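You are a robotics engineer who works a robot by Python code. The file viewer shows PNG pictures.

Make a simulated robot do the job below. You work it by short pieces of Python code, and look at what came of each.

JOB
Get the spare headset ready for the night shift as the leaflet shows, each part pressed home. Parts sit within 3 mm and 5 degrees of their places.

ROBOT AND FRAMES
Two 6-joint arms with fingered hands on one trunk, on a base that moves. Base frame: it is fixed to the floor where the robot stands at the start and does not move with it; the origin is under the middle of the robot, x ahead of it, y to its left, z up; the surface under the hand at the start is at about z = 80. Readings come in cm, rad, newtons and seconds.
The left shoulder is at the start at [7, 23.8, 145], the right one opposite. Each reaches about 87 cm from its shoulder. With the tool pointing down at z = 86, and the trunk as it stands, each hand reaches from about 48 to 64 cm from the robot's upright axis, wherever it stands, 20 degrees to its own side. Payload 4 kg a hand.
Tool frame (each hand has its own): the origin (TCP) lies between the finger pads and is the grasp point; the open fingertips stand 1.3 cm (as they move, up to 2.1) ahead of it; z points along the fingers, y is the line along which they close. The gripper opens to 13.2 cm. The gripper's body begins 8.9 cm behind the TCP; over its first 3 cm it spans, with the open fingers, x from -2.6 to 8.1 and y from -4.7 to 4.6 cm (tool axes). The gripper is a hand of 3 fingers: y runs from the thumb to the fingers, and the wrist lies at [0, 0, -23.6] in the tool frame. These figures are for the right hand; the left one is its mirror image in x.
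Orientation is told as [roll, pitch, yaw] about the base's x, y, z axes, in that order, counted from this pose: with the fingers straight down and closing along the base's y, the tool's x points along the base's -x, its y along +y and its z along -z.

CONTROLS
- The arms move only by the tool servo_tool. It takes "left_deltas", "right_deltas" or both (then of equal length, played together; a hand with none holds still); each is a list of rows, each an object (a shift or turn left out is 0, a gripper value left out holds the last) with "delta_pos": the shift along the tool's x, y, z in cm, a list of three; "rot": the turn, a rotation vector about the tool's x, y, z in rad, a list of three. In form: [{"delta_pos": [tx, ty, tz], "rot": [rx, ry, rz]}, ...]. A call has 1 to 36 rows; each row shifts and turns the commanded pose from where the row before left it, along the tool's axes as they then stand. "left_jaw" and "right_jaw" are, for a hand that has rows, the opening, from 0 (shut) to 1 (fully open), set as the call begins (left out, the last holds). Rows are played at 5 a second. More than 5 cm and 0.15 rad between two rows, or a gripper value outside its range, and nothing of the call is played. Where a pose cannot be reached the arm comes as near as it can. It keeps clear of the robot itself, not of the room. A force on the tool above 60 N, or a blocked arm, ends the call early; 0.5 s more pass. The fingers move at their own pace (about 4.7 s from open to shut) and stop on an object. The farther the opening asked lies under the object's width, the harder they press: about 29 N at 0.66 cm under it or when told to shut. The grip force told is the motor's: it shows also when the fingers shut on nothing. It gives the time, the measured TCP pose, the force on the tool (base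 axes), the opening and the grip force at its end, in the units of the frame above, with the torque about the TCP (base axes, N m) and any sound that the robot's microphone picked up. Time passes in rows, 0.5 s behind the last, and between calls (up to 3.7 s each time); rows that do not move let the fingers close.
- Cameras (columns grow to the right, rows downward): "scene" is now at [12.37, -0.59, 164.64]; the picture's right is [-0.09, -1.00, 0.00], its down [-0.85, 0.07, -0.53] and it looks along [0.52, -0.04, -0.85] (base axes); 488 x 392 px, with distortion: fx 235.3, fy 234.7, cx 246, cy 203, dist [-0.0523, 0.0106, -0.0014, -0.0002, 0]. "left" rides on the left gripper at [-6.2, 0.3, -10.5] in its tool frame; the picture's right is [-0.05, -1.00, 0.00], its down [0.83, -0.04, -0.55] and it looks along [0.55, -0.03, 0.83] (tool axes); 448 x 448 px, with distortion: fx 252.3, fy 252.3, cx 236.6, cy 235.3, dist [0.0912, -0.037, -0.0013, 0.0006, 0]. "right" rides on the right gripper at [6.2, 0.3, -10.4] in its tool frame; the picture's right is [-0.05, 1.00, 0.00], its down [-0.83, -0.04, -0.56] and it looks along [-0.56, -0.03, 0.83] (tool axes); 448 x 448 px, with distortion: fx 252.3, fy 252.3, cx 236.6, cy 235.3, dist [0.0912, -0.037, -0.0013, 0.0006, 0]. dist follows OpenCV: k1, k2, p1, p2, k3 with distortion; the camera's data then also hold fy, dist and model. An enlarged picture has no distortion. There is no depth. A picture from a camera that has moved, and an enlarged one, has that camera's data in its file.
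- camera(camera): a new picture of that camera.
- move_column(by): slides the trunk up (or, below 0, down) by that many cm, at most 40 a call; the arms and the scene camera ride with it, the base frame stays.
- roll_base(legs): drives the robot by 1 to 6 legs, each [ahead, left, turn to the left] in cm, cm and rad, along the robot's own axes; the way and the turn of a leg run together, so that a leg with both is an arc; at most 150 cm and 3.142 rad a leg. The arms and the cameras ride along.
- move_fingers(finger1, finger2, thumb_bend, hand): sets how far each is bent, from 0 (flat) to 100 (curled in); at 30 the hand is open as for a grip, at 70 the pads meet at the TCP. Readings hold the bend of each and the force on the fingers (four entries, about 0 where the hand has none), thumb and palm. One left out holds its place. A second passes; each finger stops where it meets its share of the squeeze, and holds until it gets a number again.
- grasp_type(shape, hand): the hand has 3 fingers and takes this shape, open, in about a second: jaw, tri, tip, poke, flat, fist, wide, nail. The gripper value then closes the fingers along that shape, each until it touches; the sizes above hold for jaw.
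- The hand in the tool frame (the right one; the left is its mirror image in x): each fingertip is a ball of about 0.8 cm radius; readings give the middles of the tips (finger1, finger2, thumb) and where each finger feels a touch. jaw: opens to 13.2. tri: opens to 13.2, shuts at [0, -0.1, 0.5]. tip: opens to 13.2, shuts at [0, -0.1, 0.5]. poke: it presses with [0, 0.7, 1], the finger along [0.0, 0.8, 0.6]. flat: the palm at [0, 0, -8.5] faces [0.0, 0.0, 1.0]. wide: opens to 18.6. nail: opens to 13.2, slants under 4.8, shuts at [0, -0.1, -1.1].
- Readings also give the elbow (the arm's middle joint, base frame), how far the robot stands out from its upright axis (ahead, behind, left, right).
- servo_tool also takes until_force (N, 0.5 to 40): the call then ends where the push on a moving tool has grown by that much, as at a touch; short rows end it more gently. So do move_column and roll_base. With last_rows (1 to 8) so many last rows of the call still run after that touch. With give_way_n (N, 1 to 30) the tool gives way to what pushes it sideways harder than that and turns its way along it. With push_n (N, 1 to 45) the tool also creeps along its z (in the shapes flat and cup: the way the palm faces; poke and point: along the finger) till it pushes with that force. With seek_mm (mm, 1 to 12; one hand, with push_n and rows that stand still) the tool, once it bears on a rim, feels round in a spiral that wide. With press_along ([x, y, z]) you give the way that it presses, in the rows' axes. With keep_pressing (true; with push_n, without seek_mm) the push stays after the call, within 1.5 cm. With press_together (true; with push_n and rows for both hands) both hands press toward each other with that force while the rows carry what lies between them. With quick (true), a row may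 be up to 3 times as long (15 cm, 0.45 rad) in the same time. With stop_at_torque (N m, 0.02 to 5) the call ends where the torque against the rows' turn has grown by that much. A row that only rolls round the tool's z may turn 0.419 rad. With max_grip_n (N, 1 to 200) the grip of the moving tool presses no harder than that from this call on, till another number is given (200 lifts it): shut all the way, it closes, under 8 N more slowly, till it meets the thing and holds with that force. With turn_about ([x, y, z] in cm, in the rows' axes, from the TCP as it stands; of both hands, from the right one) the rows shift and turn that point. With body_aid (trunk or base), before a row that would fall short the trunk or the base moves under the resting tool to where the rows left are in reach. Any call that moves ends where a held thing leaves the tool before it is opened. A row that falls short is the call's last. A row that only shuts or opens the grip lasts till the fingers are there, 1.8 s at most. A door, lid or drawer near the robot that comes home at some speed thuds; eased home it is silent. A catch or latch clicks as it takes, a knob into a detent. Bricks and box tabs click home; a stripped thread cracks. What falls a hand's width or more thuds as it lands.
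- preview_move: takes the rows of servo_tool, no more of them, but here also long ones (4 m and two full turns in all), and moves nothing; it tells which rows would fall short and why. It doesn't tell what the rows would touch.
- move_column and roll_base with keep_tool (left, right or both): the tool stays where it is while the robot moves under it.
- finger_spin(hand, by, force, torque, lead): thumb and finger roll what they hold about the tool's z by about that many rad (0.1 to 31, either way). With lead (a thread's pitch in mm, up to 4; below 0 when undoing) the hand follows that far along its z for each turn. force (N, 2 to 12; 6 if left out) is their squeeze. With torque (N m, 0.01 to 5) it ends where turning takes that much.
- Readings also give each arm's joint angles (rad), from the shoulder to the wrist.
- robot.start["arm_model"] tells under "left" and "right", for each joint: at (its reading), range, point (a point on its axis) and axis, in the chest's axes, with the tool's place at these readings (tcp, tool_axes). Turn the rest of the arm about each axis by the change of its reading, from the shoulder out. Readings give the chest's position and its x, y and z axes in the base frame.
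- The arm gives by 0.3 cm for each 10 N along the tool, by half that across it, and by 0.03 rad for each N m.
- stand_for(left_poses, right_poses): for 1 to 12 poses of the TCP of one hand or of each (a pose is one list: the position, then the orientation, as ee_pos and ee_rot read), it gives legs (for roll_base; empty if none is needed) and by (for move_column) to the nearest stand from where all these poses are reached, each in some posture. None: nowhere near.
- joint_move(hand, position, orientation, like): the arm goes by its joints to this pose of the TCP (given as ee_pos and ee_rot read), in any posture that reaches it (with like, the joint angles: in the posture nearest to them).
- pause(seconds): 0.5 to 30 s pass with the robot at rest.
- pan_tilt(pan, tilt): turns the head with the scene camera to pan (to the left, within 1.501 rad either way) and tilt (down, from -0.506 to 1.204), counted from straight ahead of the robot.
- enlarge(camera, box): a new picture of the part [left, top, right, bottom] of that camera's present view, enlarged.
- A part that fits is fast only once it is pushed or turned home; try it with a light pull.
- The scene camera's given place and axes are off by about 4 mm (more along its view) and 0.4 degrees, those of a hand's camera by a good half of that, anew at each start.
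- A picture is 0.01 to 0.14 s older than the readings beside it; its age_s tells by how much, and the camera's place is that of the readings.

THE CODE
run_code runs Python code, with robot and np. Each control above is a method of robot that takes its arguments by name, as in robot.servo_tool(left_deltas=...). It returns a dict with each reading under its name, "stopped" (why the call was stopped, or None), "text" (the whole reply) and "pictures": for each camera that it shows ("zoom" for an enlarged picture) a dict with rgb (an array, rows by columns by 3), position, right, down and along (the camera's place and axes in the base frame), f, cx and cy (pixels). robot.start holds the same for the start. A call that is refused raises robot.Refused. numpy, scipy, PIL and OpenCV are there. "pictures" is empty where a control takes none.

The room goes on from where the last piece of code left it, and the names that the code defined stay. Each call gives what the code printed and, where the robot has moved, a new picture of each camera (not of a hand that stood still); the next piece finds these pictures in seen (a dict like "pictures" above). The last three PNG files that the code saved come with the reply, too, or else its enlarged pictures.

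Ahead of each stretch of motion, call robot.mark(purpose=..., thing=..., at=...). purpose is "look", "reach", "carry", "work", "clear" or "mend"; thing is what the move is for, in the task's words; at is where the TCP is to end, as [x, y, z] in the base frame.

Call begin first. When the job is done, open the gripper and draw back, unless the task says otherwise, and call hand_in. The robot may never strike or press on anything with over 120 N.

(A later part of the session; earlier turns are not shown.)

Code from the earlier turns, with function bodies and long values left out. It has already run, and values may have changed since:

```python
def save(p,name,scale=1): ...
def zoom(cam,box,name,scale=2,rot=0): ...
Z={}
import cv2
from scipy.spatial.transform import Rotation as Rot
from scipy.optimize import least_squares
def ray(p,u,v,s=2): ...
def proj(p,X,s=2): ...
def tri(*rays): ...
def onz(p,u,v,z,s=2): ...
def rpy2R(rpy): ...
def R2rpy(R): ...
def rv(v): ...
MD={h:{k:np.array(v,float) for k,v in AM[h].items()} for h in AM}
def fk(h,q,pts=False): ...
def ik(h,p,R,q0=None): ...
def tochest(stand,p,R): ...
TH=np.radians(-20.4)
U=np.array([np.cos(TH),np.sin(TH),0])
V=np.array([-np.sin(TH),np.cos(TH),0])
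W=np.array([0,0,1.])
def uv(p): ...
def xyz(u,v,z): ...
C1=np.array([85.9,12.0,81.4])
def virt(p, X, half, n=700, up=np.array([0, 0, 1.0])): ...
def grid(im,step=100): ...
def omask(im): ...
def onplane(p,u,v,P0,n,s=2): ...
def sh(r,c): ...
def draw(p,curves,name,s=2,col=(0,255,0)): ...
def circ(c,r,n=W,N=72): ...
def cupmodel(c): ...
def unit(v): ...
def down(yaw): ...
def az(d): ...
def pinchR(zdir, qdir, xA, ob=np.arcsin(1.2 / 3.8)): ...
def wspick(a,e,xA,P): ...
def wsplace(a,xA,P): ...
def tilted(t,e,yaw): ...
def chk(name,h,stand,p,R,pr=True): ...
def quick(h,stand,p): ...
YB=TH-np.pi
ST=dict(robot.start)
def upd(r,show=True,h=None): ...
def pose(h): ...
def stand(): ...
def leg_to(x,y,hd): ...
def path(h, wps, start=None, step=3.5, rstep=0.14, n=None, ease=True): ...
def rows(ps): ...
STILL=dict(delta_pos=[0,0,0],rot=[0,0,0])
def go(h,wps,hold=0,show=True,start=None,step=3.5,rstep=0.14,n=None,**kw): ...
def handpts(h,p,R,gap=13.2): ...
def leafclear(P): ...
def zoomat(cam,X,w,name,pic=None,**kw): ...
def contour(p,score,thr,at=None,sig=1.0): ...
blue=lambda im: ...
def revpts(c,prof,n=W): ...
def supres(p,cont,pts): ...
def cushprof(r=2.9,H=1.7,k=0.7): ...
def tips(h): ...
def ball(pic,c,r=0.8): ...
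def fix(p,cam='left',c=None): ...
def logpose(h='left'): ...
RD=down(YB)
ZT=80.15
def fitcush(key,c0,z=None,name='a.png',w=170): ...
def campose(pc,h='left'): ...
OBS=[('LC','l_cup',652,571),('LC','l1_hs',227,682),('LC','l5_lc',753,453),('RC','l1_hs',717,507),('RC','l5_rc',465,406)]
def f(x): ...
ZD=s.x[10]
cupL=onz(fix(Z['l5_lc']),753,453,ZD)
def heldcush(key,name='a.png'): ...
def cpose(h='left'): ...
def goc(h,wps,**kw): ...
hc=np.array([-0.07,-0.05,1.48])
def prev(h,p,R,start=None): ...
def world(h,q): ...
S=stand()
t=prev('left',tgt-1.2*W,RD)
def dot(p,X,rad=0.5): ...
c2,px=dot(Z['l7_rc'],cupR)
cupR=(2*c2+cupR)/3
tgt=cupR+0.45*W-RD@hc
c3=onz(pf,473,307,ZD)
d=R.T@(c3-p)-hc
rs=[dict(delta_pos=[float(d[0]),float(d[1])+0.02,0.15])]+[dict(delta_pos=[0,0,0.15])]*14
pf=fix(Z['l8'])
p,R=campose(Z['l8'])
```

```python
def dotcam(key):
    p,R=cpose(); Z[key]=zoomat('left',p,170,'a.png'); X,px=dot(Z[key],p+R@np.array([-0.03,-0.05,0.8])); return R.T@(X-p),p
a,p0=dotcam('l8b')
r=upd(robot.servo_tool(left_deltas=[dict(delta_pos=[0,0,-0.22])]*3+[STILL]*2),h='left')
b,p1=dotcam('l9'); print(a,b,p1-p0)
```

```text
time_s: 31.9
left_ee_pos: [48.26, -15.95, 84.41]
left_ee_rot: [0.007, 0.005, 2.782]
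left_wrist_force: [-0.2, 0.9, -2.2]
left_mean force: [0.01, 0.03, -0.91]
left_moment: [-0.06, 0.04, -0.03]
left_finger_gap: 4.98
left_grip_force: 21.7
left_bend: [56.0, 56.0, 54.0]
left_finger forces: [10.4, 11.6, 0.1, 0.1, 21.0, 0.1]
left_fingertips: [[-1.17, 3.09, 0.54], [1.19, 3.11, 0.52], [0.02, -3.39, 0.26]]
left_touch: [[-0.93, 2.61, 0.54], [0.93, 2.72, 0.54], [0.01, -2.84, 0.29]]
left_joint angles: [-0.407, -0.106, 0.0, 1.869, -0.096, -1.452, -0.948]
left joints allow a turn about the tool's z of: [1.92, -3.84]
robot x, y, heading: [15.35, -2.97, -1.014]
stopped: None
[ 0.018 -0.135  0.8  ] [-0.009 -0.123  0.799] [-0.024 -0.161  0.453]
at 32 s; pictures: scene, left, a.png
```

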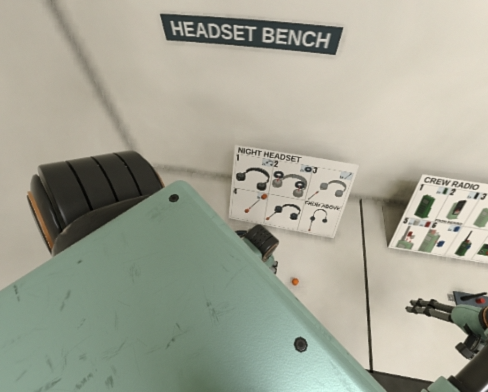

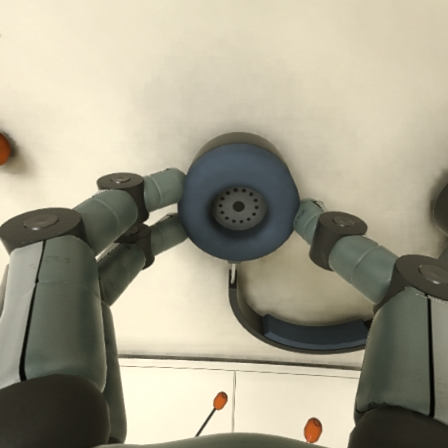

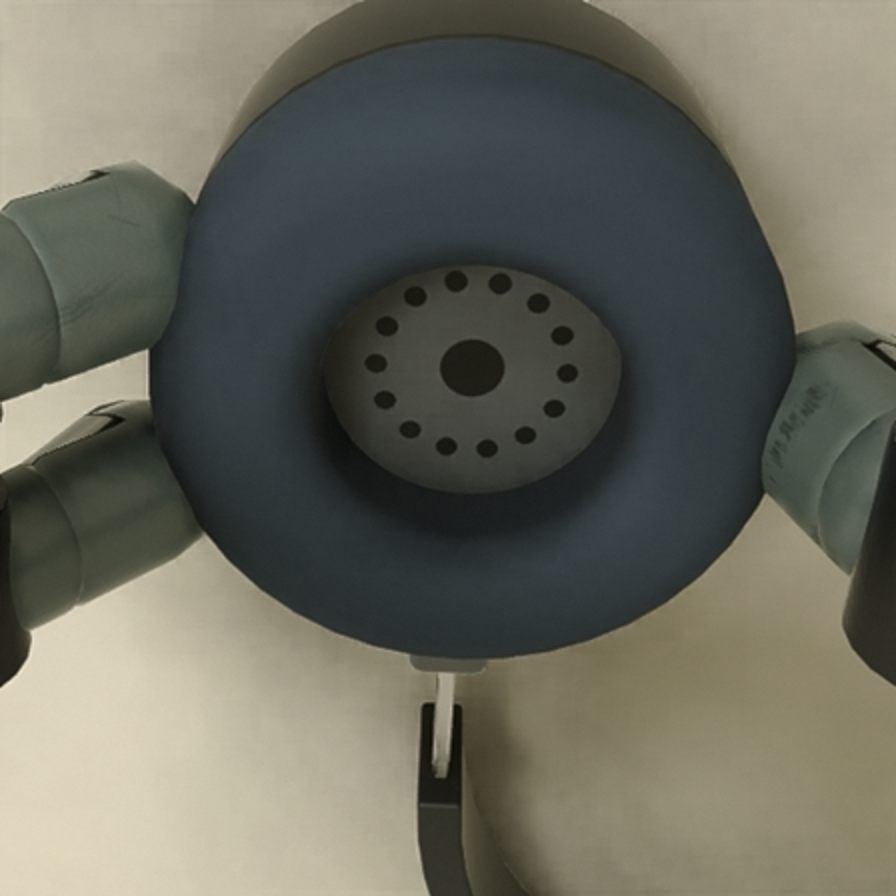

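```python
r=upd(robot.servo_tool(left_deltas=[dict(delta_pos=[0,0,0.22])]*2),False); print(ST['left_wrist_force'])
robot.mark(purpose="clear",thing="ear cushion",at=[49.5,-14.5,88])
r=upd(robot.servo_tool(left_deltas=[STILL],left_jaw=0.62),False); print(ST['left_finger_gap'])
C1=np.array([85.74,12.17,81.6])
robot.mark(purpose="reach",thing="second ear cushion",at=list(map(float,C1)))
p,R=cpose()
wps=[(p+3.3*W+0.3*(U+V),RD),(xyz(60,17,89.5),RD),(C1+5*W,RD)]
t=robot.preview_move(left_deltas=rows(path('left',wps,start=(p,R))))['text']; print(t); assert t.startswith('every')
r=goc('left',wps)
c1=fitcush('l10_c1',np.array([C1[0],C1[1],ZT]),ZT,w=140)
```

```text
[-0.2, -0.1, -0.7]
7.96
every row is in reach
left fingertips at the last pose, as now bent (base frame): [[82.8, 8.0, 86.2], [85.1, 7.2, 86.1], [87.4, 16.9, 86.3]]
time_s: 38.4
left_ee_pos: [85.57, 12.11, 86.68]
left_ee_rot: [-0.005, -0.007, 2.782]
left_wrist_force: [0.2, 0.8, -0.3]
left_moment: [-0.01, -0.02, 0.0]
left_finger_gap: 7.96
left_grip_force: 0.1
left_bend: [45.0, 45.0, 46.0]
left_finger forces: [0.1, 0.0, 0.0, 0.0, 0.0, 0.0]
left_fingertips: [[-1.21, 4.87, 0.44], [1.2, 4.89, 0.47], [0.04, -4.98, 0.39]]
left_joint angles: [-0.37, 1.031, 0.0, 1.037, 1.29, -0.986, -1.468]
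left joints allow a turn about the tool's z of: [1.396, -4.363]
robot x, y, heading: [15.34, -2.97, -1.014]
stopped: None
aim [76.12  41.293 86.6  ] err uvz [-0.138 -0.115  0.08 ] rot err [ 0.007  0.005 -0.004]
by camera: at [75.96  41.114 86.658] err [-0.161 -0.179  0.058] rot err [ 0.004  0.007 -0.002]
l10_c1 [85.569 12.018  2.889] 0.014808980106459537
at 38 s; pictures: scene, left, a.png
```

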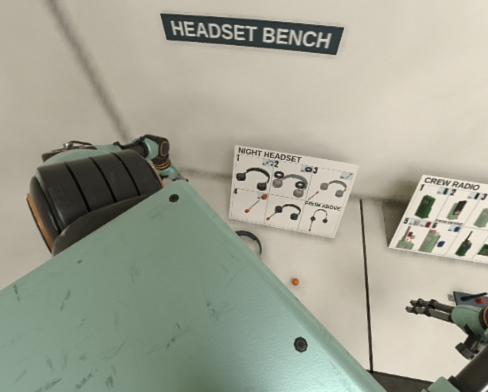

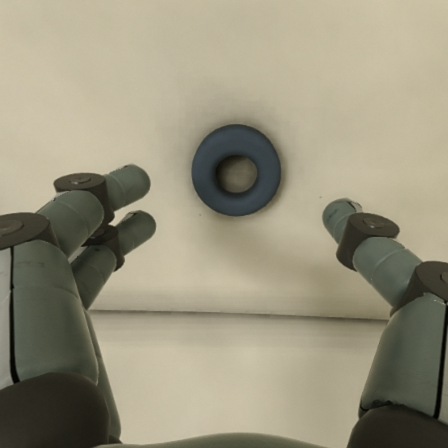

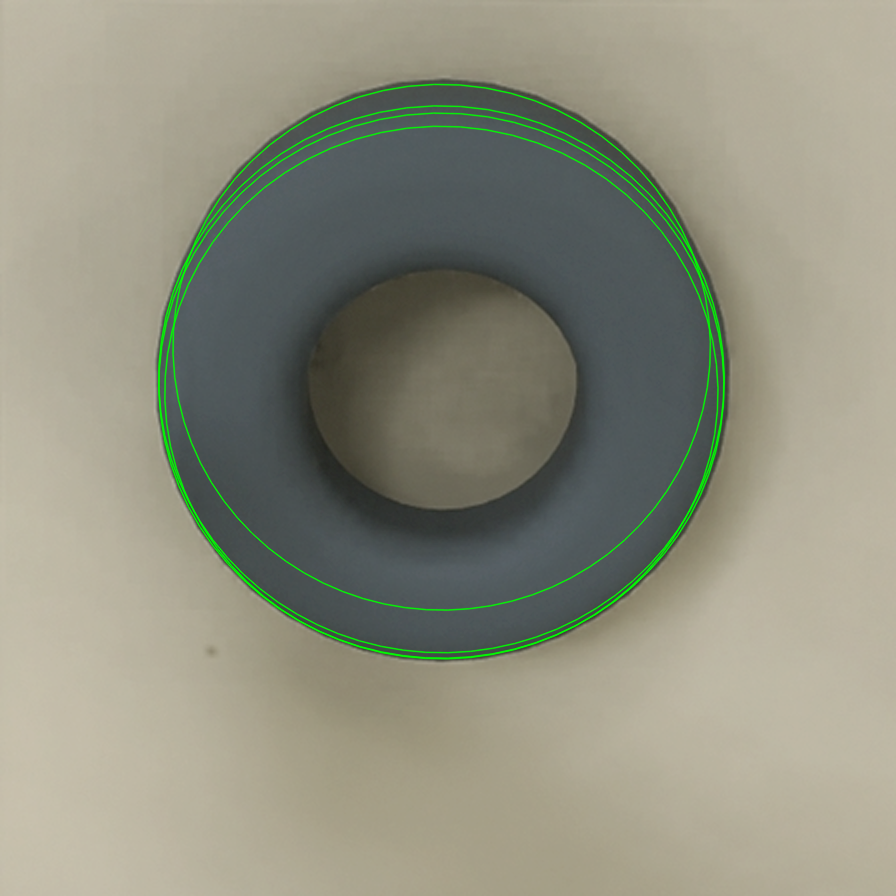

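```python
G=np.array([c1[0],c1[1],81.63])
r=goc('left',[(G,RD)],step=1.8,show=False); print(ST['left_wrist_force'],ST['left_finger forces'])
r=upd(robot.servo_tool(left_deltas=[STILL]*2,left_jaw=0.3,max_grip_n=22),h='left')
assert 4.4<ST['left_finger_gap']<5.6 and ST['left_grip_force']>15
LC=np.array([53.3,-2.35,84.2])
robot.mark(purpose="carry",thing="second ear cushion",at=list(map(float,LC)))
p,R=cpose()
wps=[(p+2.5*W,RD),(xyz(66,31,88.5),RD),(LC+2.5*U+2*V+5*W,RD)]
t=robot.preview_move(left_deltas=rows(path('left',wps,start=(p,R))))['text']; print(t); assert t.startswith('every')
r=goc('left',wps)
Z['l11_lc']=zoomat('left',cupL,150,'b.png')
p,R=cpose(); Z['l11_c']=zoomat('left',p,170,'a.png'); hx=heldcush('l11_c')
cupL2,px=dot(Z['l11_lc'],cupL); print(cupL2,cupL,px)
```

```text
aim [76.013 41.091 81.63 ] err uvz [ 0.053  0.032 -0.05 ] rot err [ 0.001 -0.003  0.002]
by camera: at [76.192 40.929 81.615] err [ 0.179 -0.162 -0.015] rot err [ 0.001 -0.002  0.004]
[-0.1, -1.3, -0.1] [0.0, 0.1, 0.1, 0.1, 0.0, 0.0]
time_s: 40.5
left_ee_pos: [85.74, 11.91, 81.58]
left_ee_rot: [-0.003, 0.003, 2.788]
left_wrist_force: [0.3, -0.8, 0.7]
left_mean force: [0.05, 0.02, 0.25]
left_moment: [-0.01, 0.02, 0.02]
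left_finger_gap: 4.95
left_grip_force: 21.8
left_bend: [55.0, 56.0, 55.0]
left_finger forces: [10.3, 8.9, 0.0, 0.1, 19.0, 0.1]
left_fingertips: [[-1.16, 3.28, 0.47], [1.27, 3.16, 0.46], [-0.02, -3.19, 0.31]]
left_touch: [[-1.13, 2.81, 0.46], [0.89, 2.59, 0.43], [0.03, -2.73, 0.26]]
left_joint angles: [-0.141, 0.869, 0.0, 0.763, 1.143, -0.97, -1.635]
left joints allow a turn about the tool's z of: [1.222, -4.538]
robot x, y, heading: [15.34, -2.97, -1.014]
stopped: None
every row is in reach
left fingertips at the last pose, as now bent (base frame): [[54.0, -3.9, 88.6], [56.3, -4.5, 88.7], [57.4, 1.9, 88.8]]
time_s: 43.4
left_ee_pos: [56.21, -1.16, 89.13]
left_ee_rot: [0.001, 0.001, 2.787]
left_wrist_force: [0.0, 0.0, 0.3]
left_moment: [0.01, -0.02, -0.03]
left_finger_gap: 4.93
left_grip_force: 22.6
left_bend: [55.0, 56.0, 55.0]
left_finger forces: [10.8, 9.2, 0.0, 0.1, 19.9, 0.0]
left_fingertips: [[-1.16, 3.28, 0.47], [1.27, 3.16, 0.46], [-0.02, -3.19, 0.31]]
left_touch: [[-1.0, 2.83, 0.46], [0.85, 2.56, 0.44], [0.01, -2.68, 0.23]]
left_joint angles: [-0.764, 0.682, 0.0, 2.11, 0.497, -1.258, -0.564]
left joints allow a turn about the tool's z of: [2.443, -3.491]
robot x, y, heading: [15.34, -2.97, -1.014]
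stopped: None
aim [53.276 18.376 89.2  ] err uvz [-0.187  0.13  -0.07 ] rot err [-0.001 -0.001  0.001]
by camera: at [53.068 18.457 89.132] err [-0.208  0.08  -0.068] rot err [-0.001  0.     0.002]
held [-0.046 -0.021  1.642 -0.044  0.043] 0.04385675872397358
[53.235 -2.277 83.441] [53.331 -2.257 83.441] (np.float64(451.96537396121886), np.float64(392.2174515235457))
at 43 s; pictures: scene, left, b.png, a.png
```

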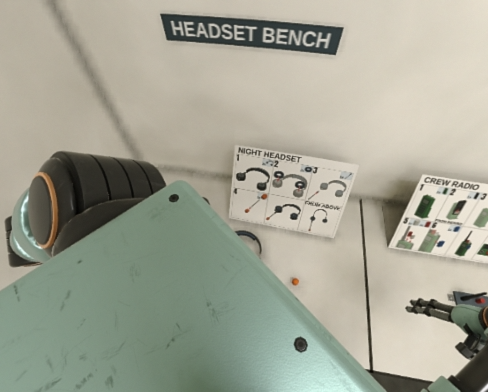

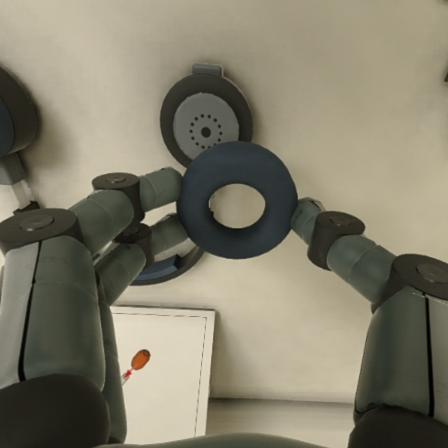

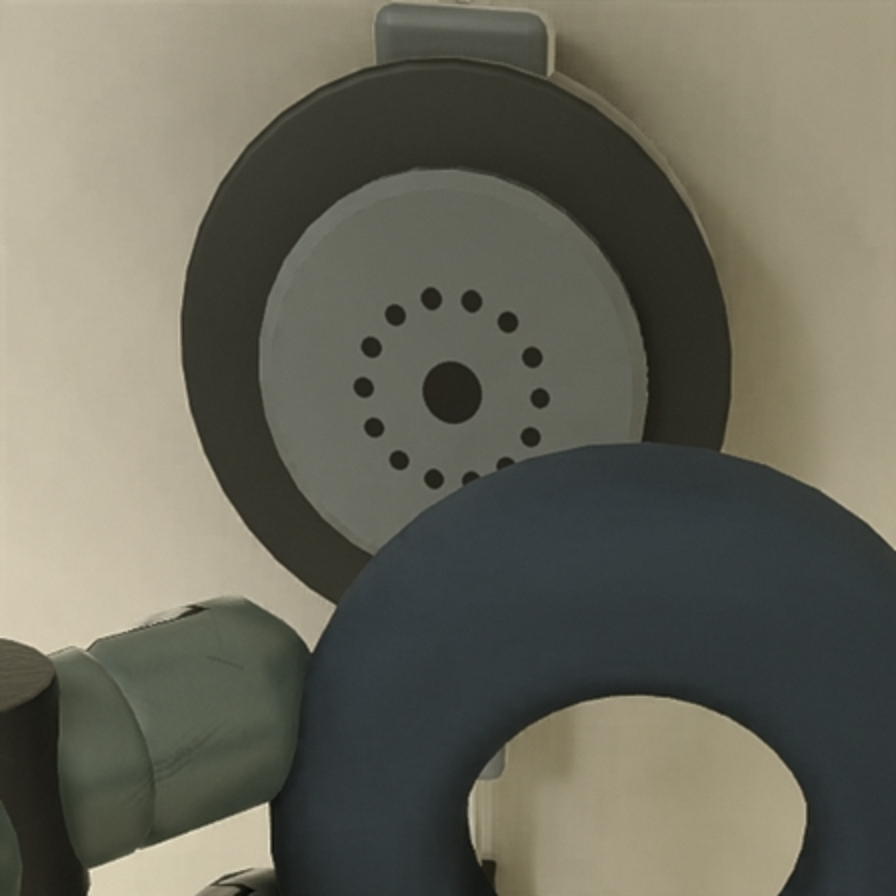

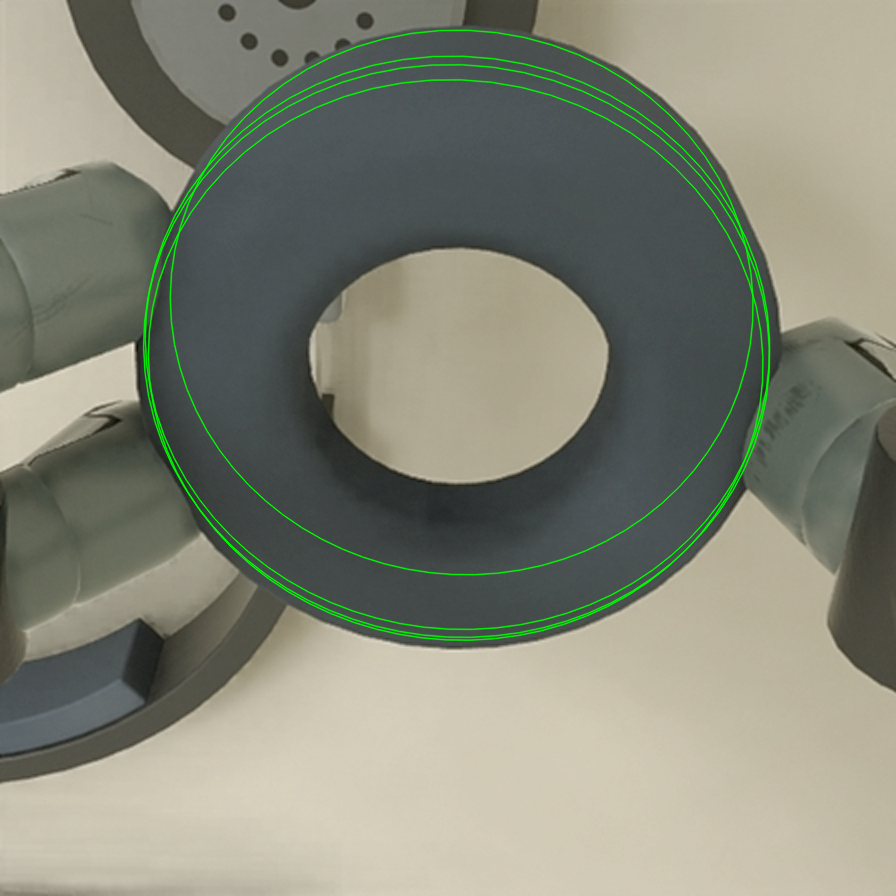

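```python
Z['l11_s']=zoomat('left',cupL2-3.3*U-1.7*W,75,'c.png'); cupL11=cupL2.copy()
hc=np.array([-0.16,-0.03,1.45]); tgt=cupL2+0.45*W-RD@hc
r=goc('left',[(tgt+1.8*W+0.4*(U+V),RD),(tgt,RD)],step=1.8,show=False)
Z['l12']=zoomat('left',tgt,170,'b.png'); p,R=campose(Z['l12'])
c3,px=dot(Z['l12'],cupL2,0.45); d=R.T@(c3-p)-hc; print(c3,px,d)
if np.hypot(d[0],d[1])<0.3:
    robot.mark(purpose="work",thing="second ear cushion",at=list(map(float,tgt-1.3*W)))
    rs=[dict(delta_pos=[float(d[0]),float(d[1]),0.2])]+[dict(delta_pos=[0,0,0.15])]*16
    r=upd(robot.servo_tool(left_deltas=rs,until_force=18),h='left'); print(uv(cpose()[0]))
    a,p0=dotcam('l13'); print(a)
```

```text
aim [50.85  16.392 85.341] err uvz [0.258 0.097 0.019] rot err [-0.003  0.     0.001]
by camera: at [51.092 16.608 85.459] err [0.242 0.216 0.118] rot err [-0.002 -0.     0.002]
[53.285 -2.233 83.441] (np.float64(467.1656534954407), np.float64(309.56686930091183)) [-0.213  0.152  0.568]
time_s: 48.8
left_ee_pos: [53.36, -2.36, 84.04]
left_ee_rot: [0.003, 0.002, 2.783]
left_wrist_force: [0.8, 0.2, 5.1]
left_moment: [-0.04, -0.01, 0.01]
left_finger_gap: 4.97
left_grip_force: 21.8
left_bend: [56.0, 57.0, 54.0]
left_finger forces: [10.8, 9.6, 0.0, 0.0, 21.4, 0.1]
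left_fingertips: [[-1.25, 3.18, 0.42], [1.27, 3.16, 0.46], [-0.02, -3.19, 0.31]]
left_touch: [[-1.02, 2.68, 0.38], [0.92, 2.57, 0.46], [0.02, -2.74, 0.27]]
left_joint angles: [-0.689, 0.386, 0.0, 1.967, 0.311, -1.248, -0.761]
left joints allow a turn about the tool's z of: [2.094, -3.665]
robot x, y, heading: [15.35, -2.98, -1.014]
heard: snap
stopped in row 15 (left hand): the force on the tool changed by as much as was asked; the commanded pose now lies on the row's line, as far along as the tool got
stopped: stopped in row 15 (left hand): the force on the tool changed by as much as was asked; the commanded pose now lies on the row's line, as far along as the tool got
[50.827 16.281 83.924]
[-0.086 -0.063  0.8  ]
at 49 s; pictures: scene, left, c.png, b.png, a.png
```

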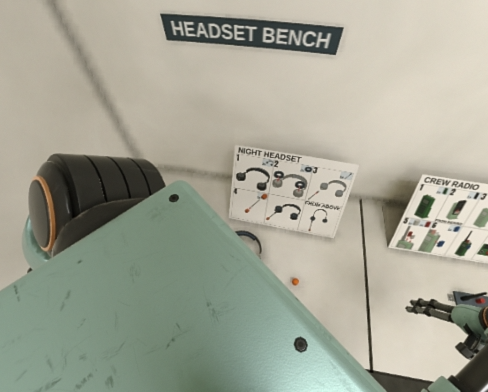

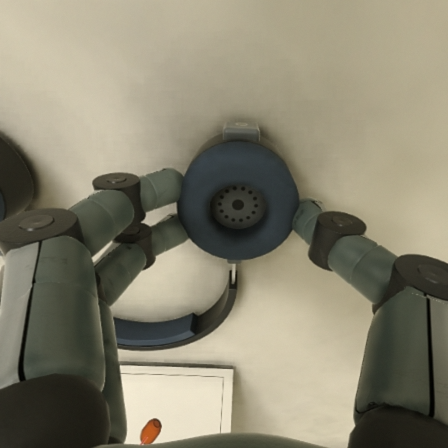

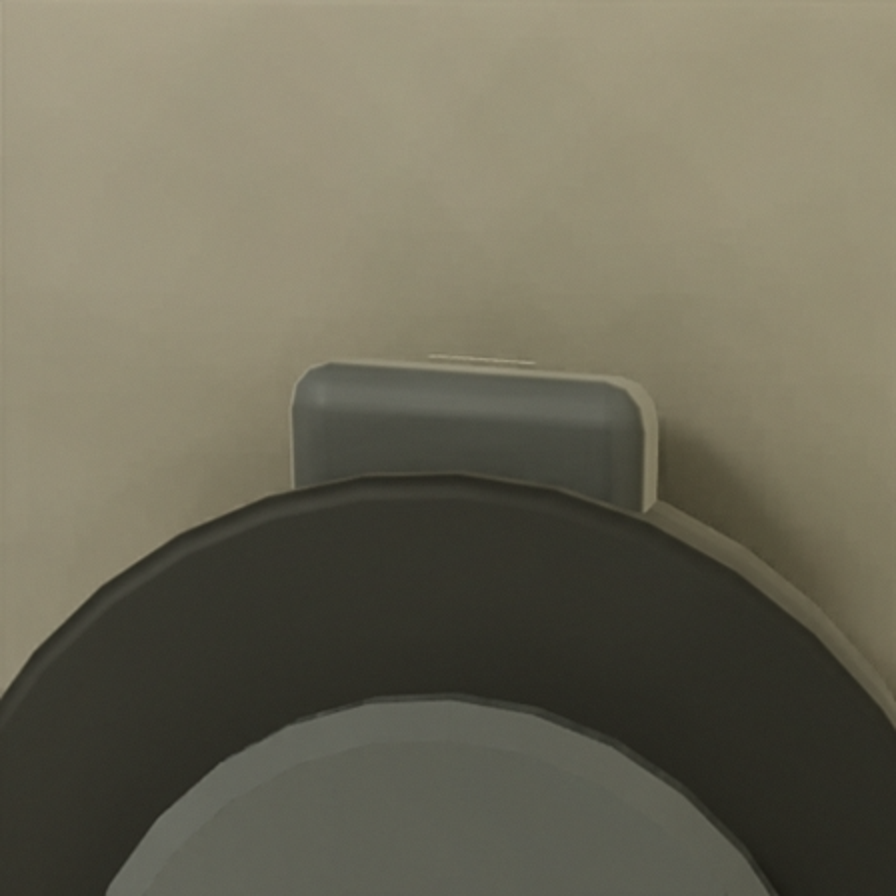

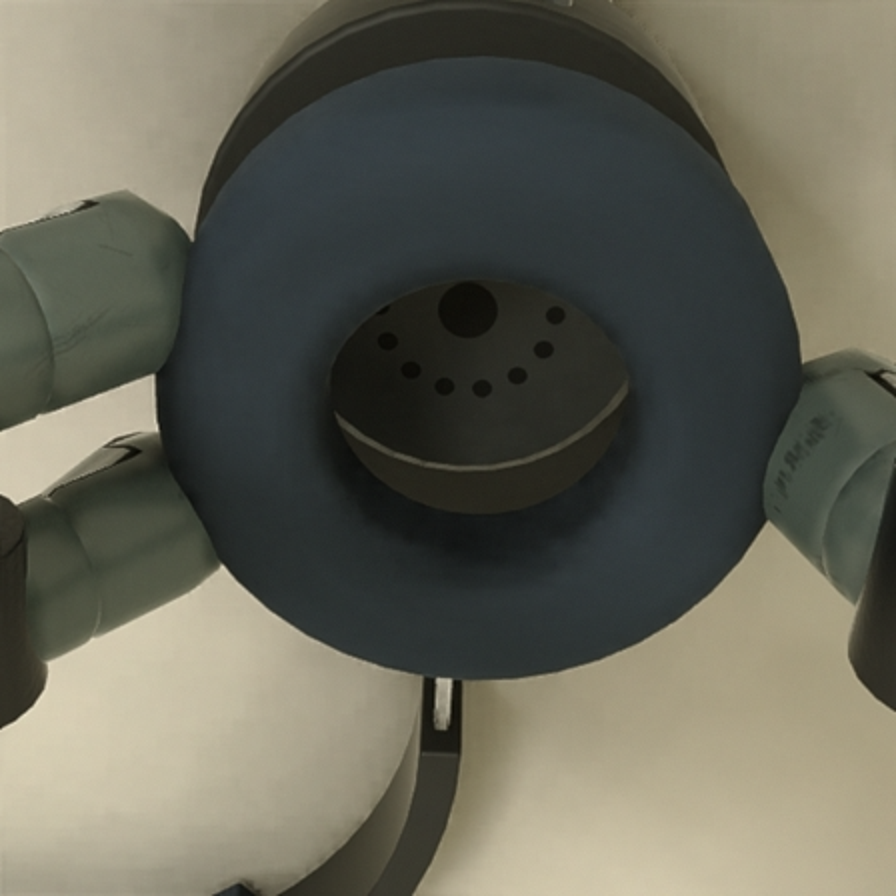

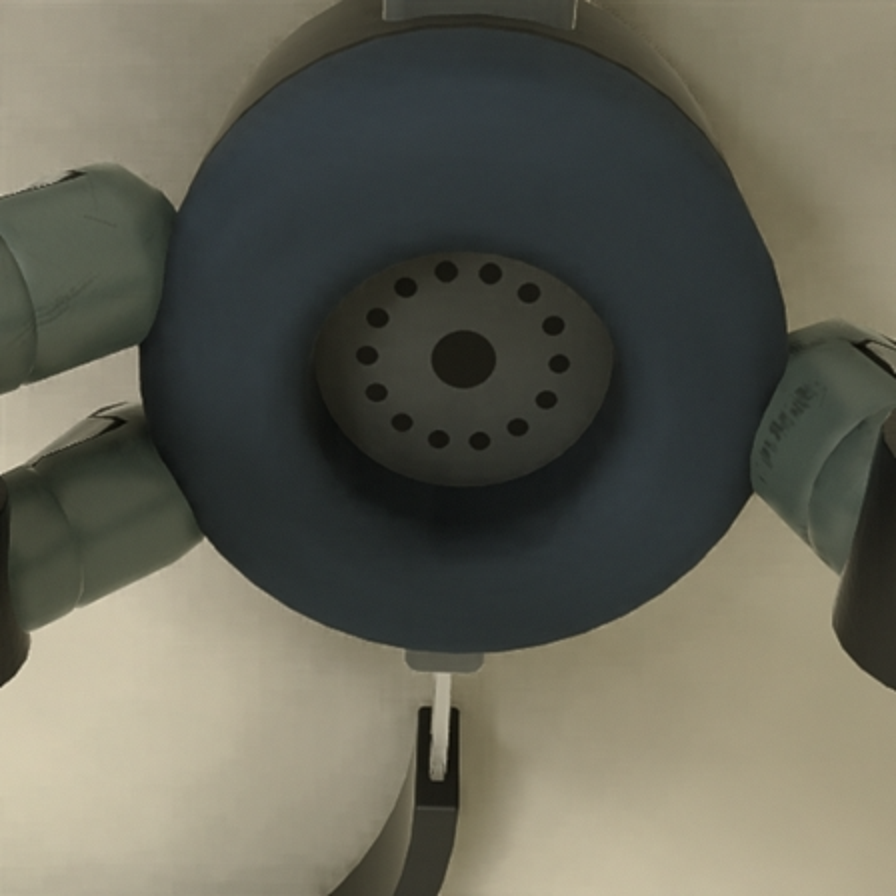

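```python
Z['l13_s']=zoomat('left',cupL2-3.3*U-1.7*W,75,'c.png')
r=upd(robot.servo_tool(left_deltas=[dict(delta_pos=[0,0,-0.23])]*3+[STILL]*2),h='left')
b,p1=dotcam('l14'); print(a,b,p1-p0)
```

```text
time_s: 49.8
left_ee_pos: [53.32, -2.3, 84.43]
left_ee_rot: [0.0, 0.004, 2.785]
left_wrist_force: [0.0, -0.7, -1.5]
left_mean force: [-0.03, 0.25, -1.02]
left_moment: [0.07, 0.0, 0.01]
left_finger_gap: 4.96
left_grip_force: 22.2
left_bend: [55.0, 56.0, 54.0]
left_finger forces: [10.9, 8.9, 0.0, 0.0, 19.7, 0.0]
left_fingertips: [[-1.19, 3.28, 0.5], [1.2, 3.15, 0.5], [-0.02, -3.19, 0.31]]
left_touch: [[-1.14, 2.84, 0.53], [0.9, 2.64, 0.41], [-0.05, -2.71, 0.34]]
left_joint angles: [-0.7, 0.396, 0.0, 1.99, 0.312, -1.262, -0.747]
left joints allow a turn about the tool's z of: [2.269, -3.665]
robot x, y, heading: [15.34, -2.98, -1.014]
stopped: None
[-0.086 -0.063  0.8  ] [-0.133 -0.027  0.8  ] [-0.139  0.221  0.756]
at 50 s; pictures: scene, left, c.png, a.png
```

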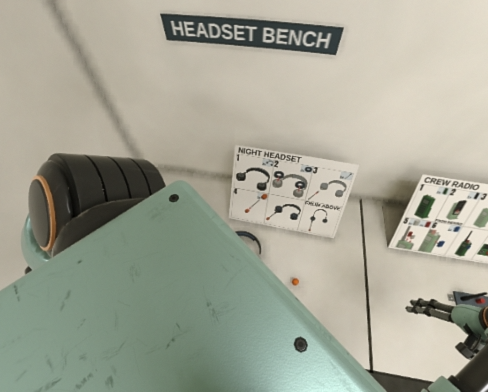

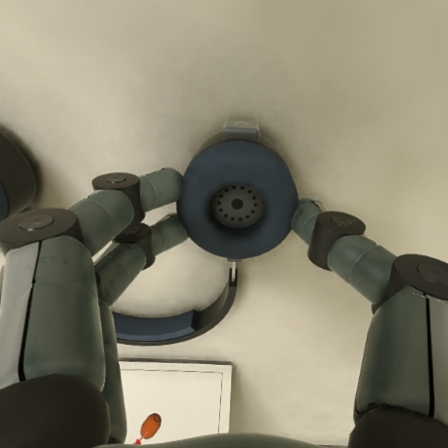

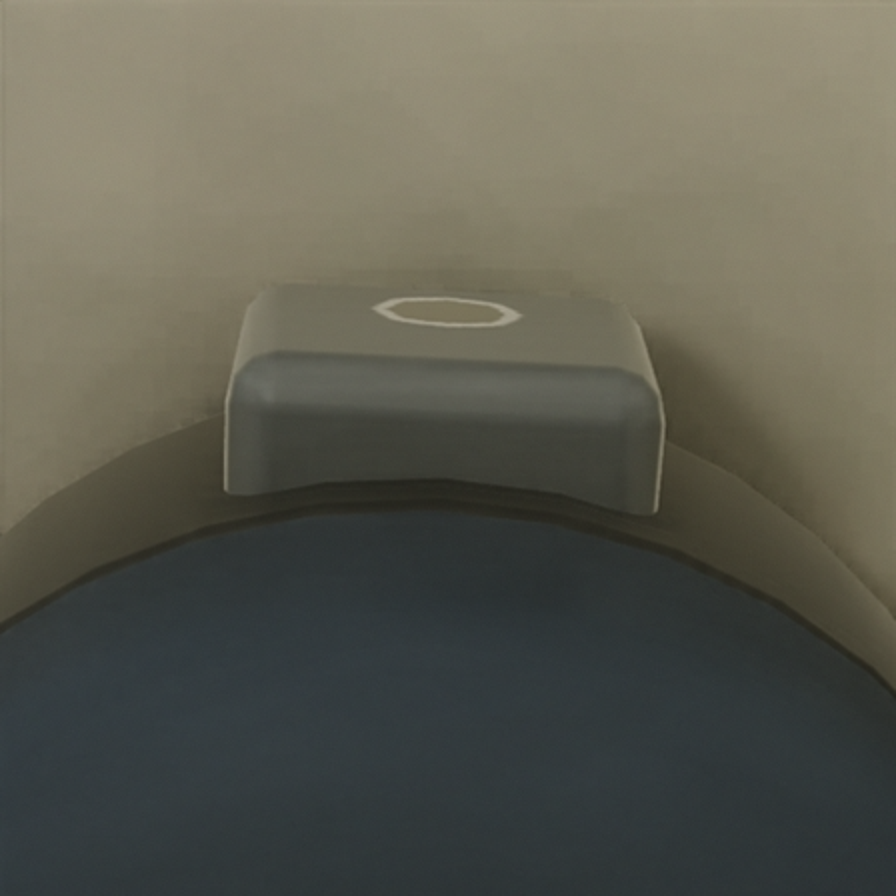

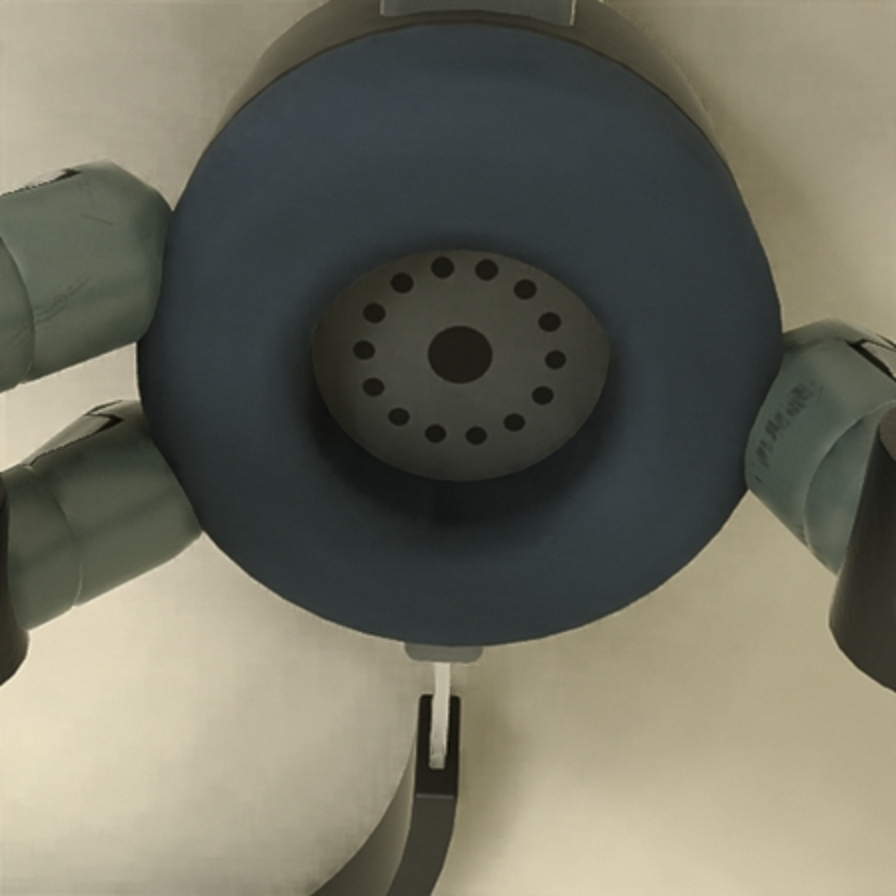

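```python
# fast wrist-position IK (shoulder pitch, roll, elbow)
def wristik(h,Sd,Pw):
    m=MD[h]; pc,_=tochest(Sd,Pw,np.eye(3))
    def res(x):
        q=m['at'].copy(); q[[0,1,3]]=x; return fk(h,q,True)[4]-pc
    s=least_squares(res,[0.2,0,1.1],method='lm',max_nfev=60); return s.x,np.linalg.norm(s.fun)
tab=[]
for e in np.linspace(0.3,2.4,60):
    q=MD['left']['at'].copy(); q[[0,1,3]]=[0,0,e]; w=fk('left',q,True)[4]-MD['left']['point'][1]; tab.append((np.linalg.norm(w),e,-w[2]))
tab=np.array(tab)[::-1]
def rollq(h,Sd,Pw):
    pc,_=tochest(Sd,Pw,np.eye(3)); w=pc-MD[h]['point'][1]; d=np.linalg.norm(w)
    if d>tab[-1,0]: return -1,0
    e=np.interp(d,tab[:,0],tab[:,1]); a=np.interp(d,tab[:,0],tab[:,2])
    return np.arcsin(np.clip((1 if h=='left' else -1)*w[1]/a,-1,1)),e
LEGS=[xyz(31.5,-30,0),xyz(31.5,-44,0)]
def legclear(Sd):
    out=[]
    for L in LEGS:
        d=np.abs(rv([0,0,-Sd[2]])@(L-np.array([Sd[0],Sd[1],0])))[:2]-np.array([17.5,16]); out.append(np.linalg.norm(np.maximum(d,0))-6.5)
    return min(out)
PP=xyz(53,16.35,86.2); res=[]
for hr in (15,25,35,45,55):
  best=[]
  for u in range(-16,16,2):
    for v in range(-40,6,2):
      for z in (125,130,135,140,145):
        c=xyz(u,v,0); Sd=(c[0],c[1],TH+np.radians(hr),z)
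        if legclear(Sd)<6: continue
        a=[rollq('left',Sd,xyz(uu,16.35,zz+23.6)) for uu,zz in((42,81.6),(38,84.5))]
        if min(x[0] for x in a)<-0.13 or min(x[1] for x in a)<0.55: continue
        if rollq('left',Sd,xyz(44,33.3,106))[1]<0.5: continue
        for t in range(35,76,3):
            ok=[(rollq('right',Sd,PP-23.6*(np.sin(np.radians(t))*az(e)-np.cos(np.radians(t))*W)),e) for e in range(60,130,10)]
            ok=[o for o in ok if o[0][0]>-0.13 and o[0][1]>0.55]
            if ok: best.append((t,hr,u,v,z,max(ok)[1],round(legclear(Sd),1),round(c[0],1),round(c[1],1))); break
  best.sort()
  for b in best[:5]: print(b)
  print([b for b in best if b[4]==145][:2])
# socket
s11=fix(Z['l11_s']); print('face',uv(onz(s11,482,358,81.5)-cupL11*[1,1,0]))
s13=fix(Z['l13_s']); c13=onz(fix(Z['l13']),463,359,campose(Z['l13'])[0][2]-0.85); print(c13)
for du in (3.3,3.35,3.4): print(uv(onplane(s13,448,311,c13-du*U,U)-c13))
```

```text
[]
[]
[]
[]
[]
face [-3.343 -0.    81.5  ]
[53.282 -2.382 83.074]
[-3.3    0.    -2.604]
[-3.35  -0.006 -2.338]
[-3.4   -0.012 -2.072]
at 50 s; pictures: none, as the robot has not moved
```

```python
def boomR(r): return rv(-U*np.radians(r))@down(YB)
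print(uv(boomR(22)[:,2]))
zb=boomR(22)[:,2]
for hr in (20,28,36,44):
  best=[]
  for u in range(-16,16,2):
    for v in range(-36,6,1):
      for z in (130,135,140,145):
        c=xyz(u,v,0); Sd=(c[0],c[1],TH+np.radians(hr),z)
        if legclear(Sd)<6: continue
        a=[rollq('left',Sd,xyz(uu,16.35,zz)-23.6*zb) for uu,zz in((41.5,81.8),(38,84))]
        if min(x[0] for x in a)<-0.13 or min(x[1] for x in a)<0.55: continue
        if rollq('left',Sd,xyz(43.5,33.3,82.4)-23.6*zb)[1]<0.5: continue
        for t in range(35,76,2):
            ok=[(rollq('right',Sd,PP-23.6*(np.sin(np.radians(t))*az(e)-np.cos(np.radians(t))*W)),e) for e in range(60,130,10)]
            ok=[o for o in ok if o[0][0]>-0.13 and o[0][1]>0.55]
            if ok: best.append((t,hr,u,v,z,max(ok)[1],round(legclear(Sd),1),round(c[0],1),round(c[1],1))); break
  best.sort()
  for b in best[:4]+[b for b in best if b[4]==145][:4]: print(np.array(b))
  print()
```

```text
[-0.    -0.375 -0.927]
at 50 s; pictures: none, as the robot has not moved
```

```python
print(tab[::6])
p,R=pose('left'); print(rollq('left',stand(),p-23.6*R[:,2]),ST['left_joint angles'])
p,R=pose('right'); print(rollq('right',stand(),p-23.6*R[:,2]),ST['right_joint angles'])
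print(legclear(stand()))
for hr in (20,28,36,44):
 for t in (50,57,64):
  best=[]
  for u in range(-16,16,2):
    for v in range(-36,6,1):
      for z in (130,135,140,145):
        c=xyz(u,v,0); Sd=(c[0],c[1],TH+np.radians(hr),z)
        if legclear(Sd)<5: continue
        a=[rollq('left',Sd,xyz(uu,16.35,zz)-23.6*zb) for uu,zz in((41.5,81.8),(38,84))]
        if min(x[0] for x in a)<-0.2 or min(x[1] for x in a)<0.5: continue
        ok=[(rollq('right',Sd,PP-23.6*(np.sin(np.radians(t))*az(e)-np.cos(np.radians(t))*W)),e) for e in range(40,130,10)]
        ok=[o for o in ok if o[0][1]>0.5]
        if ok: best.append((min(min(x[0] for x in a),max(ok)[0][0]),t,hr,u,v,z,max(ok)[1],round(legclear(Sd),1),round(c[0],1),round(c[1],1)))
  best.sort(reverse=True)
  for b in best[:2]: print(np.array(b))
```

```text
[[28.632  2.4   10.743]
 [34.553  2.186 16.197]
 [40.081  1.973 22.371]
 [45.153  1.759 28.985]
 [49.711  1.546 35.738]
 [53.702  1.332 42.322]
 [57.082  1.119 48.44 ]
 [59.811  0.905 53.813]
 [61.859  0.692 58.197]
 [63.203  0.478 61.392]]
(np.float64(0.39979509647926365), np.float64(1.981681895672466)) [-0.7, 0.396, 0.0, 1.99, 0.312, -1.262, -0.747]
(np.float64(-0.013520773851324814), np.float64(1.7490619184559082)) [0.237, -0.014, 0.0, 1.752, -0.014, -1.991, -1.574]
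8.632594890246196
[ -0.163  50.     20.    -10.    -10.    130.     70.     15.9   -12.9    -5.9  ]
[ -0.164  50.     20.     -4.     -8.    140.     70.     12.3    -6.5    -6.1  ]
[ -0.15  57.    20.    -6.   -10.   130.    80.    12.5   -9.1   -7.3 ]
[ -0.151  57.     20.      6.     -6.    145.     80.      8.8     3.5    -7.7  ]
[ -0.139  64.     20.      8.     -6.    145.     80.      8.1     5.4    -8.4  ]
[ -0.14  64.    20.    -8.   -11.   130.    70.    13.7  -11.3   -7.5 ]
[ -0.151  50.     28.      0.    -15.    140.     80.      6.     -5.2   -14.1  ]
[ -0.153  50.     28.      4.    -13.    145.     80.      5.4    -0.8   -13.6  ]
[ -0.137  57.     28.     -2.    -17.    135.     80.      6.2    -7.8   -15.2  ]
[ -0.141  57.     28.     -4.    -18.    130.     80.      7.4   -10.    -15.5  ]
[ -0.133  64.     28.     -4.    -18.    130.     80.      7.4   -10.    -15.5  ]
[ -0.137  64.     28.     -2.    -18.    130.     80.      5.7    -8.1   -16.2  ]
at 50 s; pictures: none, as the robot has not moved
```

```python
r=upd(robot.servo_tool(left_deltas=[dict(delta_pos=[0,0,0.24])]*2),False); print(ST['left_wrist_force'])
robot.mark(purpose="clear",thing="second ear cushion",at=[53.3,-2.3,90])
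r=upd(robot.servo_tool(left_deltas=[STILL],left_jaw=0.55),False); print(ST['left_finger_gap'])
p,R=cpose()
r=goc('left',[(p+5.5*W,RD)],step=2.5)
LEGS=[xyz(30,-31,0),xyz(35,-31,0),xyz(30,-44,0)]
best=[]
for hr in (22,25,28):
  for u in np.arange(0,9,1.):
    for v in np.arange(-16,-5,0.5):
        c=xyz(u,v,0); Sd=(c[0],c[1],TH+np.radians(hr),145)
        if legclear(Sd)<5.5: continue
        a=[rollq('left',Sd,xyz(uu,16.35,zz)-23.6*zb) for uu,zz in((41.5,81.8),(38,83))]
        ok=[(rollq('right',Sd,PP-23.6*(np.sin(np.radians(58))*az(e)-np.cos(np.radians(58))*W)),e) for e in range(60,110,5)]
        ok=[o for o in ok if o[0][1]>0.5]
        if ok: best.append((min(min(x[0] for x in a),max(ok)[0][0]),hr,u,v,max(ok)[1],round(legclear(Sd),1),round(c[0],1),round(c[1],1)))
best.sort(reverse=True)
for b in best[:8]: print(np.array(b))
def arc(lg,n=12):
    x,y,h,z=stand(); out=[]
    for t in np.linspace(0,1,n):
        th=lg[2]*t; d=rv([0,0,h+th/2])@np.array([lg[0],lg[1],0])*t*np.sinc(th/2/np.pi); out.append((x+d[0],y+d[1],h+th,z))
    return out
b=best[0]; lg=leg_to(b[6],b[7],TH+np.radians(b[1])); print(lg,np.array([legclear(s) for s in arc(lg)]))
Z['l15']=zoomat('left',cupL2,170,'a.png')
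```

```text
[0.4, -0.2, 1.4]
7.22
time_s: 53.2
left_ee_pos: [53.3, -2.51, 89.41]
left_ee_rot: [0.003, 0.0, 2.787]
left_wrist_force: [0.7, 0.1, 0.2]
left_moment: [-0.02, 0.02, 0.01]
left_finger_gap: 7.24
left_grip_force: 0.0
left_bend: [49.0, 48.0, 48.0]
left_finger forces: [0.1, 0.0, 0.0, 0.0, 0.0, 0.0]
left_fingertips: [[-1.26, 4.37, 0.54], [1.21, 4.47, 0.6], [0.0, -4.49, 0.46]]
left_joint angles: [-0.756, 0.518, 0.0, 2.162, 0.377, -1.349, -0.627]
left joints allow a turn about the tool's z of: [2.269, -3.491]
robot x, y, heading: [15.34, -2.97, -1.014]
stopped: None
aim [50.785 16.257 89.417] err uvz [ 0.047 -0.03  -0.007] rot err [-0.003  0.001  0.001]
by camera: at [50.72  16.261 89.392] err [-0.065  0.004 -0.025] rot err [-0.003 -0.001  0.   ]
[ -0.141  25.      4.    -10.5    75.      7.1     0.1   -11.2  ]
[ -0.141  25.      8.     -9.5    85.      6.3     4.2   -11.7  ]
[ -0.141  25.      6.    -10.     80.      6.7     2.1   -11.5  ]
[ -0.143  25.      6.    -10.5    80.      6.2     2.    -11.9  ]
[-0.144 22.     4.    -8.    75.     8.6    1.    -8.9  ]
[ -0.144  28.      5.    -12.5    75.      5.6     0.3   -13.5  ]
[ -0.144  28.      3.    -13.5    70.      5.6    -1.9   -13.7  ]
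[ -0.145  28.      3.    -13.     70.      6.1    -1.7   -13.2  ]
[-10.416968258077645, -14.943026371026845, 1.0942851455917393] [8.157 7.591 7.097 6.689 6.378 6.176 6.089 6.12  6.27  6.531 6.881 7.102]
at 53 s; pictures: scene, left, a.png
```

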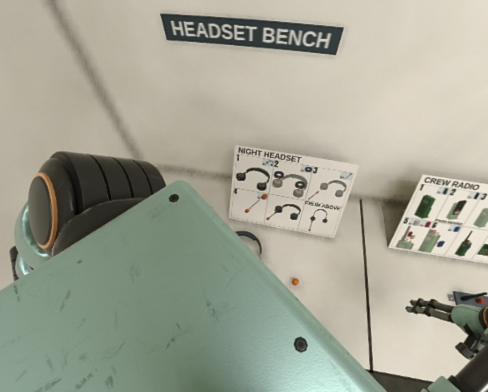

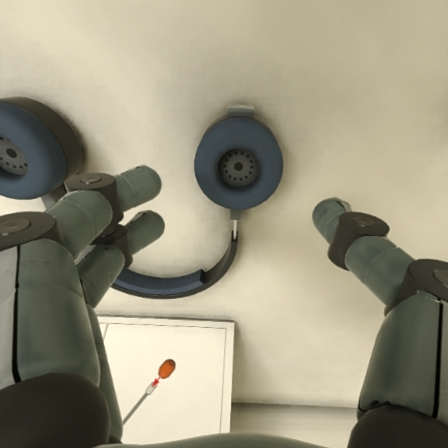

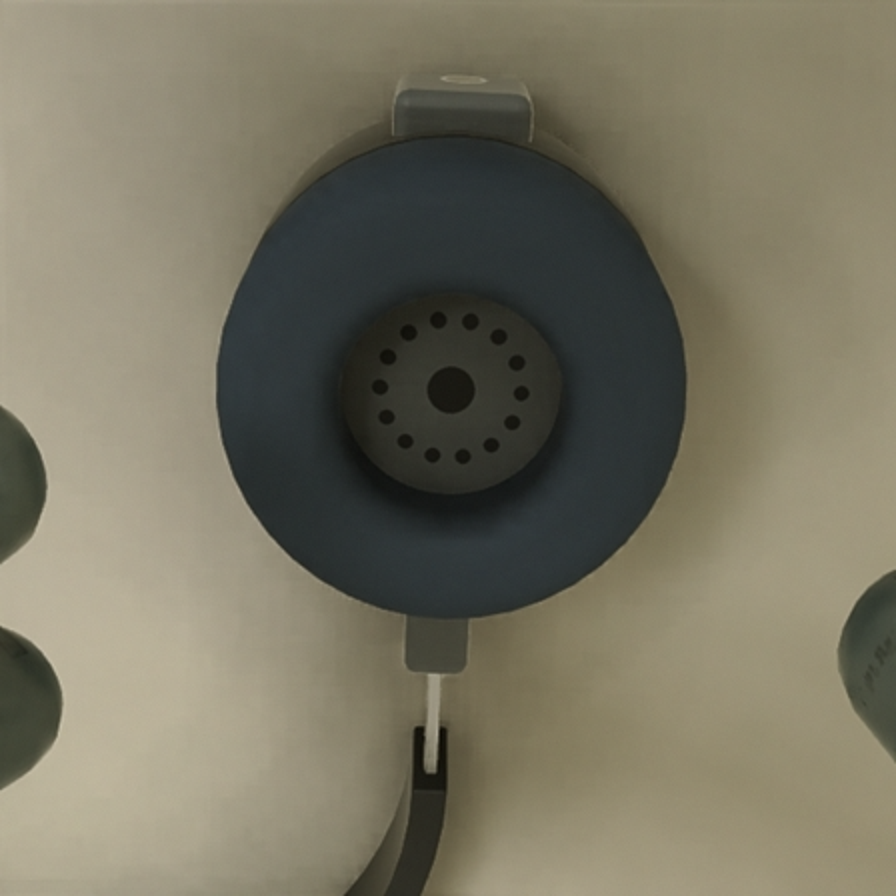

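```python
def pressR(t,e,roll=0):
    t=np.radians(t); z=np.sin(t)*az(e)-np.cos(t)*W; x=np.cos(t)*az(e)+np.sin(t)*W
    return np.stack([x,np.cross(z,x),z],1)@rv([0,0,np.radians(roll)])
B=(2.1,-11.5,TH+np.radians(25),145)
ok=[chk('boom','left',B,xyz(43.5,33.3,82.4),boomR(22)),chk('plug','left',B,xyz(41.5,16.4,81.8),boomR(22)),chk('press','right',B,PP,pressR(58,80))]
lg=leg_to(*B[:3]); A_=stand()
pl=tochest(A_,*pose('left')); pr=tochest(A_,*pose('right'))
for s_ in arc(lg,7):
    Rz=rv([0,0,s_[2]]); c=np.array([s_[0],s_[1],s_[3]])+Rz@np.array([0.54,0.17,0])
    print(uv(c+Rz@pl[0]),uv(c+Rz@pr[0]),round(leafclear(handpts('right',c+Rz@pr[0],Rz@pr[1])),1),round(legclear(s_),1))
assert all(o[0]>0 for o in ok)
robot.mark(purpose="reach",thing="microphone boom",at=list(map(float,xyz(43.5,33.3,82.4))))
r=upd(robot.roll_base(legs=[lg]))
r=upd(robot.pan_tilt(pan=0.15,tilt=1.1),False)
```

```text
boom      left   [ 0.779  0.118  0.     0.188  0.443 -1.206 -2.306] err 0.17 margin 0.15 3
plug      left   [ 0.237 -0.139  0.     1.058  0.22  -1.454 -2.006] err 0.00 margin 0.03 1
press     right  [ 0.452 -0.137  0.     0.552  1.083 -0.983 -0.337] err 0.00 margin 0.03 1
[50.832 16.226 89.41 ] [ 38.896 -44.887 100.97 ] 32.7 8.2
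[45.312 21.169 89.41 ] [ 44.658 -41.096 100.97 ] 27.1 6.9
[38.986 25.029 89.41 ] [ 49.636 -36.322 100.97 ] 22.7 6.0
[32.066 27.677 89.41 ] [ 53.666 -30.724 100.97 ] 20.3 5.5
[24.78  29.027 89.41 ] [ 56.615 -24.489 100.97 ] 19.1 5.7
[17.37  29.032 89.41 ] [ 58.383 -17.822 100.97 ] 15.3 6.3
[10.082 27.693 89.41 ] [ 58.913 -10.945 100.97 ] 13.7 6.6
Traceback (most recent call last):
  File "code40", line 12, in <module>
    assert all(o[0]>0 for o in ok)
           ~~~^^^^^^^^^^^^^^^^^^^^
AssertionError
at 53 s; pictures: none, as the robot has not moved
```

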